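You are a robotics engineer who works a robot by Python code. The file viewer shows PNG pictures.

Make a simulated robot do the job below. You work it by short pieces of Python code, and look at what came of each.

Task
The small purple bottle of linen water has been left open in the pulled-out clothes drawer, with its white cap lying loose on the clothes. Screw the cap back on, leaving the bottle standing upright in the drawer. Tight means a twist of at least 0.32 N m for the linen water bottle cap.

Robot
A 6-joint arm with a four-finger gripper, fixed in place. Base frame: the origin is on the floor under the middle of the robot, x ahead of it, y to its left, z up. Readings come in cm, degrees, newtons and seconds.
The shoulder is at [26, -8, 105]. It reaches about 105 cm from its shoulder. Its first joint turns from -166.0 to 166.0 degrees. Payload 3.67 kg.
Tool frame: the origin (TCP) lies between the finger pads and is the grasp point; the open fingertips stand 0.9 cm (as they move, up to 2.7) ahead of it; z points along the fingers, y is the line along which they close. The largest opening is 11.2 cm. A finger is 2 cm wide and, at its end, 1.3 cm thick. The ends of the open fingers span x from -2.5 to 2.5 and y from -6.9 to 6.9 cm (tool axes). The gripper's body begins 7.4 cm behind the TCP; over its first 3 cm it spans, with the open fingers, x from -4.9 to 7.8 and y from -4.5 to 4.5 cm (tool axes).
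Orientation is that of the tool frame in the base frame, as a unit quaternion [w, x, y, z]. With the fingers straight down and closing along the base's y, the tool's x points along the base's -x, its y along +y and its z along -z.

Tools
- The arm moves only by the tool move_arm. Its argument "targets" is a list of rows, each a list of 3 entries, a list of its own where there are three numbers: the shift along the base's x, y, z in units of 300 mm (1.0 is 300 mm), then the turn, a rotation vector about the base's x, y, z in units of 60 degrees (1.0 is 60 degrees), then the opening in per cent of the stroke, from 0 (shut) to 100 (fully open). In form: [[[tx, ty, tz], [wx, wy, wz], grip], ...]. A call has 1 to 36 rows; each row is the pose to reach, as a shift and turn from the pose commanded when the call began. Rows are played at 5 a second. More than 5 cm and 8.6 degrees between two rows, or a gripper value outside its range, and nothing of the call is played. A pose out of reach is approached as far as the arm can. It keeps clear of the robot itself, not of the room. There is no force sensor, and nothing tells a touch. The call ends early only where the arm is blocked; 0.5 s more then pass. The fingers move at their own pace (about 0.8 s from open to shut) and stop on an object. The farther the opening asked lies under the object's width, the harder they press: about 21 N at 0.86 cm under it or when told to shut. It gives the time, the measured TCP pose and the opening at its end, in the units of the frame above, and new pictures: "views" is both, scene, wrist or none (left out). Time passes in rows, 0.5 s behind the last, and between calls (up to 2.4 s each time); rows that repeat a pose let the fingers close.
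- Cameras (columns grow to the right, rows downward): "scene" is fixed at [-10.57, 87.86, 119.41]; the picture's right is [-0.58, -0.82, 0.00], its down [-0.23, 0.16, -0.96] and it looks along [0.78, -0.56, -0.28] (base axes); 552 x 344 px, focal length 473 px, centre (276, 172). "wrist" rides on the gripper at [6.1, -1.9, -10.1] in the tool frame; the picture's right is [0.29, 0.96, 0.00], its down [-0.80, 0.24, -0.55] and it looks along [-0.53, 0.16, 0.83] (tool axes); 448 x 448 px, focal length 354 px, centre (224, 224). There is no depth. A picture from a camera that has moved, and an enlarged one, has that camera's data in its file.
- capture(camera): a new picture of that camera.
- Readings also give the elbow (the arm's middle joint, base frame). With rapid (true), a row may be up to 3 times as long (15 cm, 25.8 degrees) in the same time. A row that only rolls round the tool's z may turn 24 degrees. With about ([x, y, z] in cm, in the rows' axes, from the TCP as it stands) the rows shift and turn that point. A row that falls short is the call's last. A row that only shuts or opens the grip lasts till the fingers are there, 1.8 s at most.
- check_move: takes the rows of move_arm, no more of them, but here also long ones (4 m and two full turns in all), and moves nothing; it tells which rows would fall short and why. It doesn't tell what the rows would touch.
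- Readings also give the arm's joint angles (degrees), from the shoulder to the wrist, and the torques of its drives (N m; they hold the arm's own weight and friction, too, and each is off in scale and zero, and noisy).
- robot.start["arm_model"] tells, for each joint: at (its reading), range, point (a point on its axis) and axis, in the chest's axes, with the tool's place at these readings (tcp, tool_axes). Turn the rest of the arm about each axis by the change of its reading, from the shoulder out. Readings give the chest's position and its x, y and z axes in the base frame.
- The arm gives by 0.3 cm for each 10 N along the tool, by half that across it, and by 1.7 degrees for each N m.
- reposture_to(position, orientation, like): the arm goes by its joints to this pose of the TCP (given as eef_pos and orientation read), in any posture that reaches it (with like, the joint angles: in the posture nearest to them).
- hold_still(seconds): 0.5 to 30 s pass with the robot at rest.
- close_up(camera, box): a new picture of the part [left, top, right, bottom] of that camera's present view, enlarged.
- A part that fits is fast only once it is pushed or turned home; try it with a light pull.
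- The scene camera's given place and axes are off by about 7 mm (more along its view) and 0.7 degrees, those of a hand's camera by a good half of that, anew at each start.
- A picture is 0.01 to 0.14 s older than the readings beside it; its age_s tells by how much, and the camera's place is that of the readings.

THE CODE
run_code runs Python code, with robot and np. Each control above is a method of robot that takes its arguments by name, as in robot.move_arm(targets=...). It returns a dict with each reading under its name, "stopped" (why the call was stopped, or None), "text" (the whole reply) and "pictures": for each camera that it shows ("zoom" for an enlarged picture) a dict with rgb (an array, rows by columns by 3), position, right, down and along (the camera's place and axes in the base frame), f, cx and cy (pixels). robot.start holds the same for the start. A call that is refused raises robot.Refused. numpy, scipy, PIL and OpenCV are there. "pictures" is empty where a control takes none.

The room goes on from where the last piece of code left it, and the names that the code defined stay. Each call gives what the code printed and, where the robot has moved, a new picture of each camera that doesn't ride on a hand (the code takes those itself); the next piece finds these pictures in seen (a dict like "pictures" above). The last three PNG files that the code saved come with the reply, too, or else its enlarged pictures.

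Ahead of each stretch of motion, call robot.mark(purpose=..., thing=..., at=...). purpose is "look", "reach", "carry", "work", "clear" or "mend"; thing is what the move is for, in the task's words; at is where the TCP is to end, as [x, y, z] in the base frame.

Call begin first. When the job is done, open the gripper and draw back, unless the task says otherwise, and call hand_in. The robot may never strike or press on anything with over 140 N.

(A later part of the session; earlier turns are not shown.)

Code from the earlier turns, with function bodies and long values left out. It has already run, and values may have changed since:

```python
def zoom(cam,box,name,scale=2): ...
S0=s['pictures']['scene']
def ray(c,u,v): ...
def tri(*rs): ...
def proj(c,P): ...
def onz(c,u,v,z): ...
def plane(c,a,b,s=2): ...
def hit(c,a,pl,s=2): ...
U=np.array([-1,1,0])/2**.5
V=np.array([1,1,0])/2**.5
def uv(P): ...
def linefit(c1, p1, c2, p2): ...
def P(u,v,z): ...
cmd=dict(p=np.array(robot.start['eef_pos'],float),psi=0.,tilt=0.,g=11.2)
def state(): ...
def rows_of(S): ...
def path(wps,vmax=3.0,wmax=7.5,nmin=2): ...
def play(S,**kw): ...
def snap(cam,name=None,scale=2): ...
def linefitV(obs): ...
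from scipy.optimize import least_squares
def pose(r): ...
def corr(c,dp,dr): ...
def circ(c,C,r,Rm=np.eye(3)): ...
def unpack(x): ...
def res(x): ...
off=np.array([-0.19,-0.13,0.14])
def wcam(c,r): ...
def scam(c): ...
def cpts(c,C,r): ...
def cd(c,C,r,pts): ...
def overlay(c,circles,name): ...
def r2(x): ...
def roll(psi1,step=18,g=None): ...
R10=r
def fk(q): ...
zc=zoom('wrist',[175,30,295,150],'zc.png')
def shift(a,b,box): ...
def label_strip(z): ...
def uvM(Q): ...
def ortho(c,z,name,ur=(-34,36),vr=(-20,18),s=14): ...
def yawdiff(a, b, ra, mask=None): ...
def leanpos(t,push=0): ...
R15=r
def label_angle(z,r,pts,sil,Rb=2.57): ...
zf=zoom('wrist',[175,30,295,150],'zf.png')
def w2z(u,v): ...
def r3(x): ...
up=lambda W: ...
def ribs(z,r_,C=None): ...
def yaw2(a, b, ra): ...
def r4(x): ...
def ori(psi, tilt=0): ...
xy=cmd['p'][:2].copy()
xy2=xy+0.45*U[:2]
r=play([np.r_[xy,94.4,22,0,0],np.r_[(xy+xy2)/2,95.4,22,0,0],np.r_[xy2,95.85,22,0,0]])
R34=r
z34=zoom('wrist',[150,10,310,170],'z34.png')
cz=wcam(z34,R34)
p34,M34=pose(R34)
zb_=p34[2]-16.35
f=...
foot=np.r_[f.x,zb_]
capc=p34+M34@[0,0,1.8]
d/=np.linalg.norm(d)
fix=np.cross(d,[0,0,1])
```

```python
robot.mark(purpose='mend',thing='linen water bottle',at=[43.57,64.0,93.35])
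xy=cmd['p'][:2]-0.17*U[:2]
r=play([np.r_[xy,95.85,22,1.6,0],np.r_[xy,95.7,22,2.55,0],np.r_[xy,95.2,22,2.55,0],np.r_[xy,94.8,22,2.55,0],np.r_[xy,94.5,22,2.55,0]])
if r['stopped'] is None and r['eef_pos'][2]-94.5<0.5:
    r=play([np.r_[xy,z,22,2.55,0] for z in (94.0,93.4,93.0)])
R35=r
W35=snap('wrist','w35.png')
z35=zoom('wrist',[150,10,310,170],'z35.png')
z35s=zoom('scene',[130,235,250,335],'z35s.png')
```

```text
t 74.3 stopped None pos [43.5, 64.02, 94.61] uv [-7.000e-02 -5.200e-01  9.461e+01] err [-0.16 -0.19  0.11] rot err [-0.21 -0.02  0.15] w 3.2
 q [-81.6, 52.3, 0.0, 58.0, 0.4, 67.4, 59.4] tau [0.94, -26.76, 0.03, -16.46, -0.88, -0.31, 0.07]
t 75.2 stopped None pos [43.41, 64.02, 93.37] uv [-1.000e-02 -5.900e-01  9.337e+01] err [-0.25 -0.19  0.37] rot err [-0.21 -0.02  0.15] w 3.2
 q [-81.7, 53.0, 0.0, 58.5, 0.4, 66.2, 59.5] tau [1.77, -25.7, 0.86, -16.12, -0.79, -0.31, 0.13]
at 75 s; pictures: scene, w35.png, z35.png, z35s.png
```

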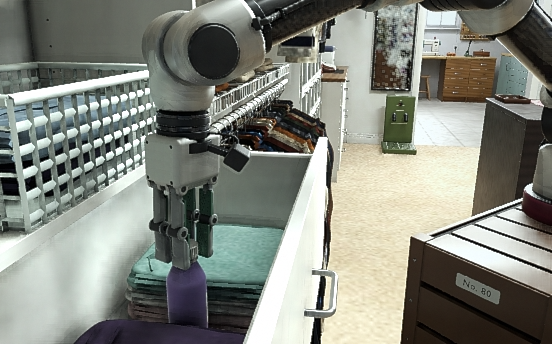

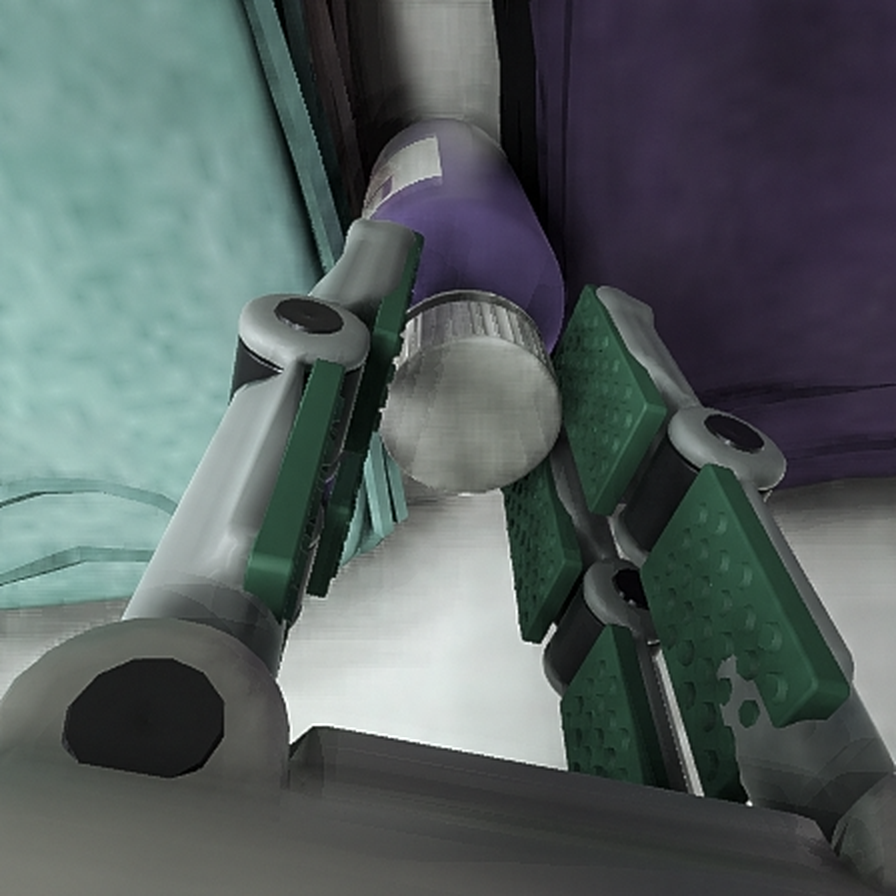

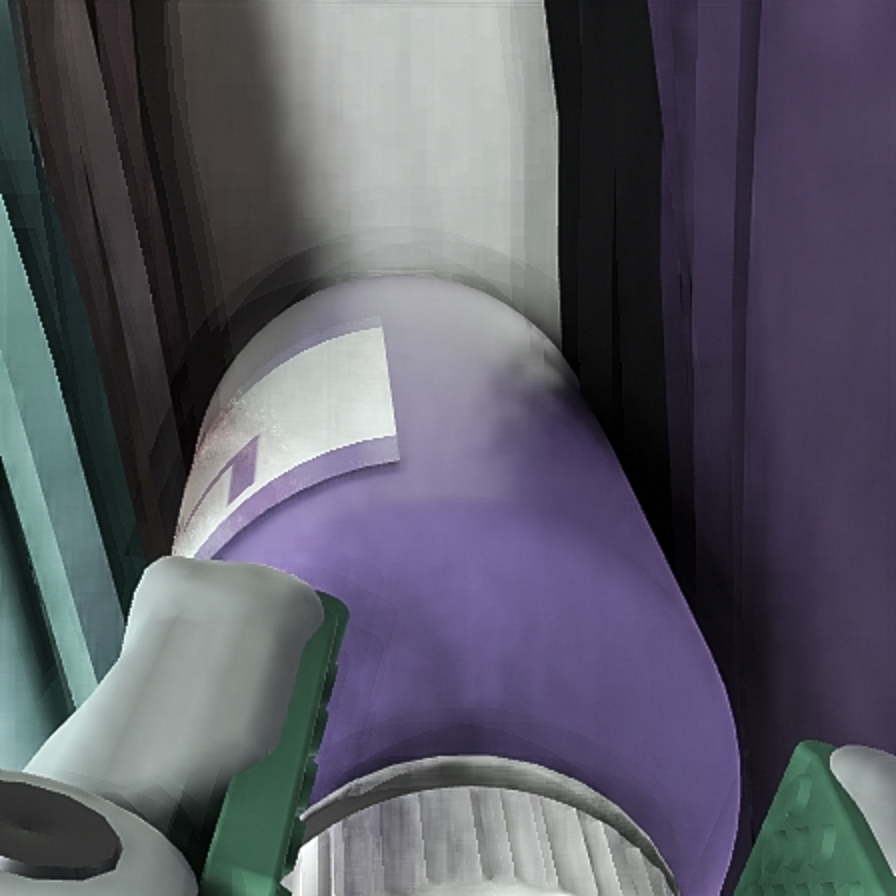

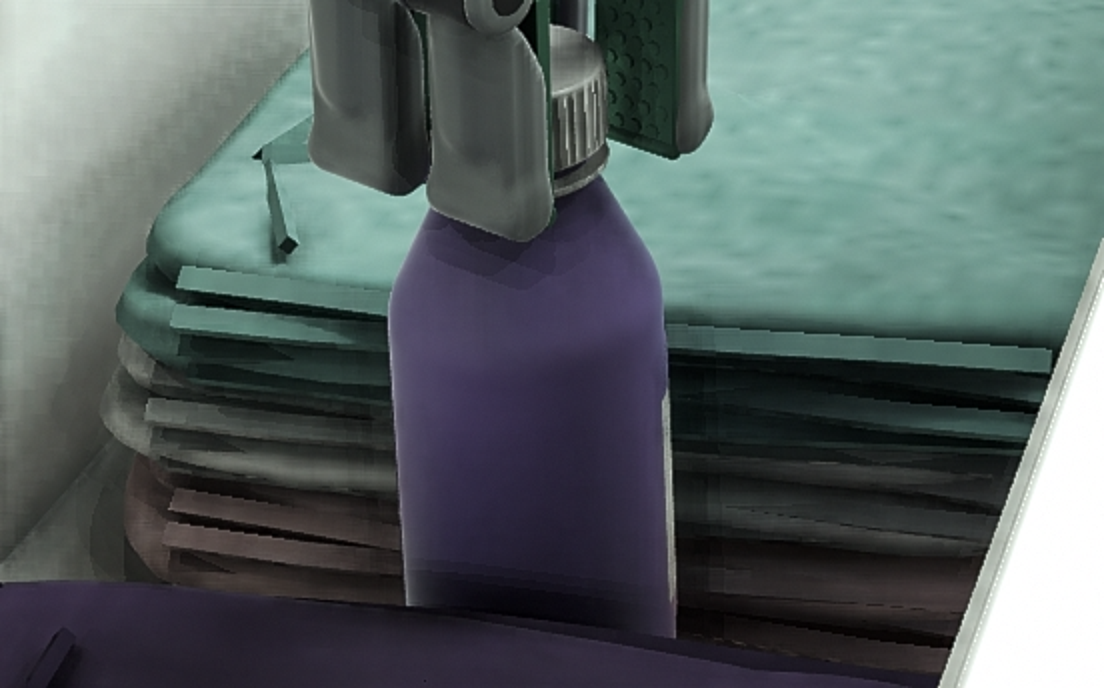

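```python
c0=cmd['p'].copy();end=c0-8*V+[0,0,16.5]
robot.mark(purpose='clear',thing='linen water bottle',at=[float(x) for x in end+off])
S=[np.r_[c0,22,2.55,5.5]]
keep=dict(cmd);cmd['g']=5.5
S+=list(path([(c0+[0,0,3.5],22,2.2,5.8),(c0-2*V+[0,0,9],22,1.2,8),(end,22,0,11.2)],vmax=3.2));cmd.update(keep)
r=play(S)
Wf=snap('wrist','wf.png')
zfin=zoom('scene',[130,225,250,335],'zfin.png')
zfin2=zoom('scene',[155,228,215,268],'zfin2.png')
Sf=snap('scene')
print('drawer',shift(S0,Sf,(300,262,345,325)),'basket',shift(S0,Sf,(20,90,170,200)),'green',shift(S0,Sf,(130,255,162,315)),'purple',shift(S0,Sf,(75,315,150,340)))
```

```text
t 78.1 stopped None pos [37.78, 58.45, 109.67] uv [ 3.0000e-02 -8.5100e+00  1.0967e+02] err [-0.22 -0.11  0.17] rot err [0.22 0.04 0.01] w 10.98
 q [-85.8, 37.7, 0.0, 62.4, 0.0, 79.6, 63.8] tau [0.24, -22.03, 0.58, -16.32, -0.8, -0.16, 0.13]
drawer [-0.03  0.02  1.  ] basket [-0.02 -0.04  0.98] green [ 0.7  -0.03  0.99] purple [0.31 0.24 0.99]
at 78 s; pictures: scene, wf.png, zfin.png, zfin2.png
```

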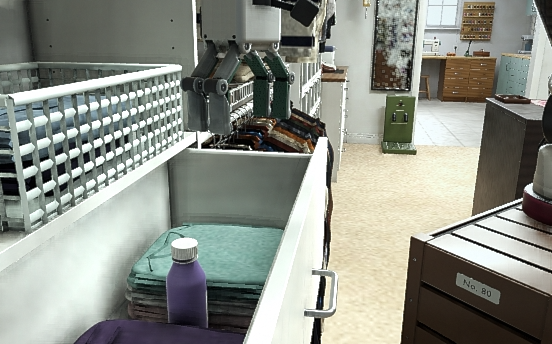

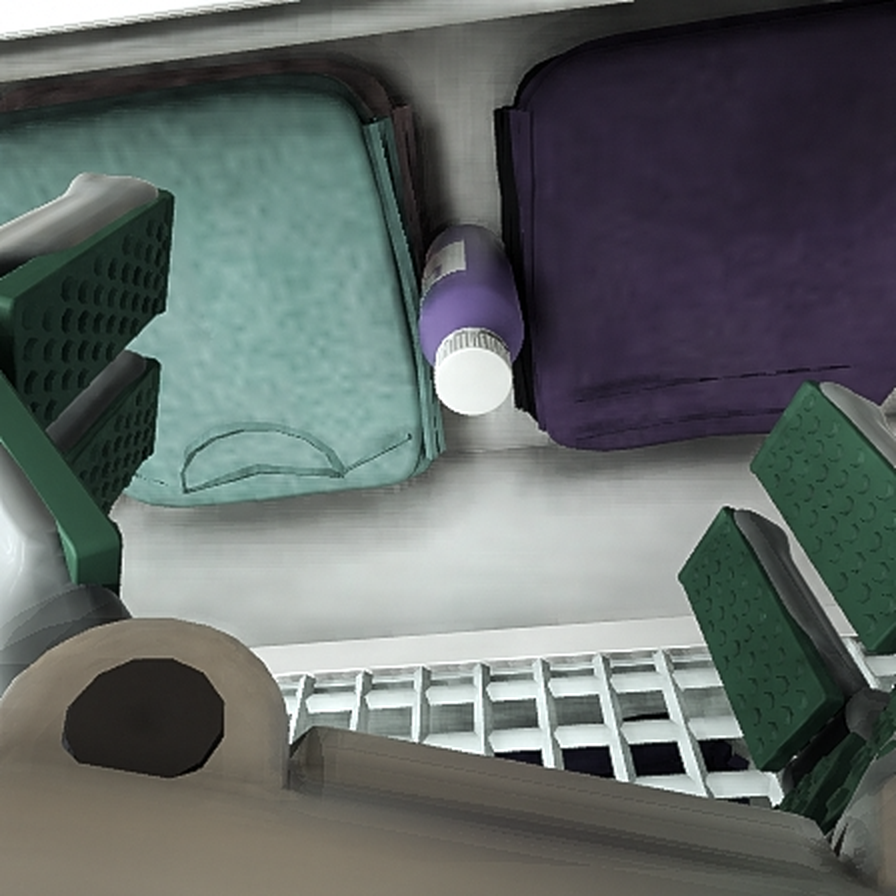

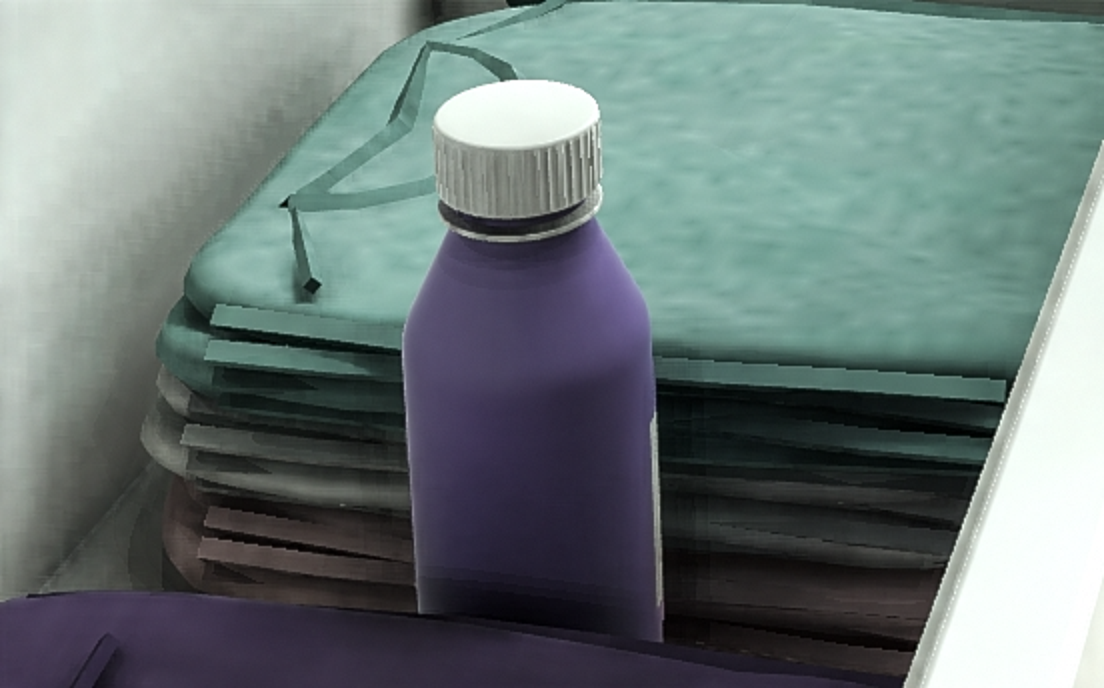

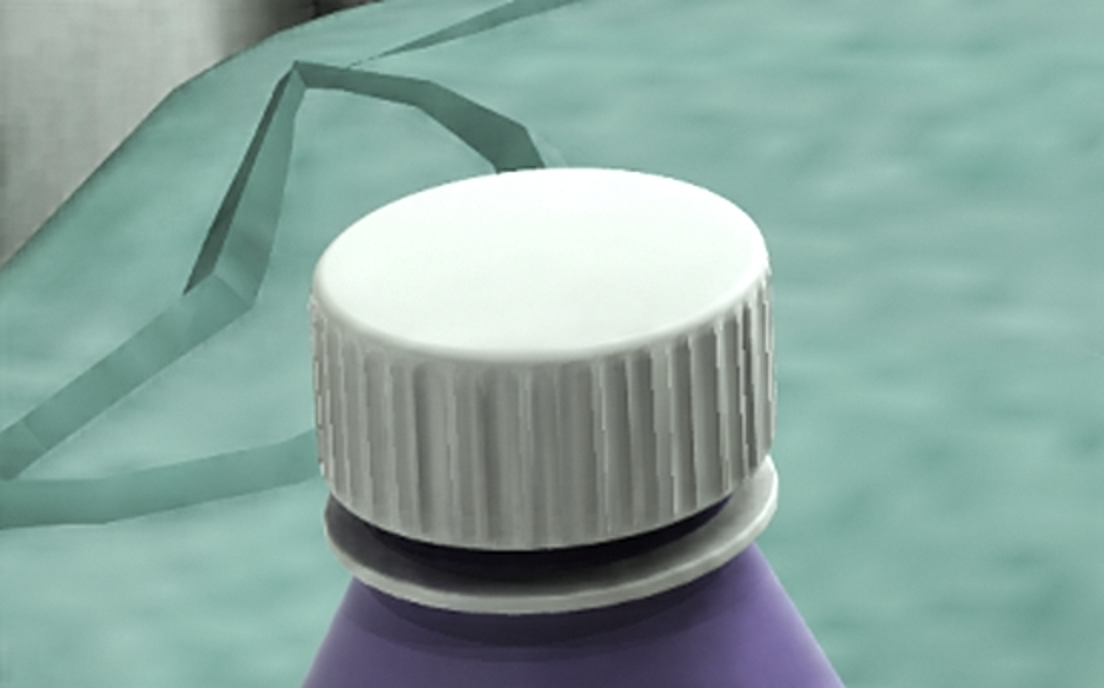

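Request:
hand_in()

```text
Handed in.
```

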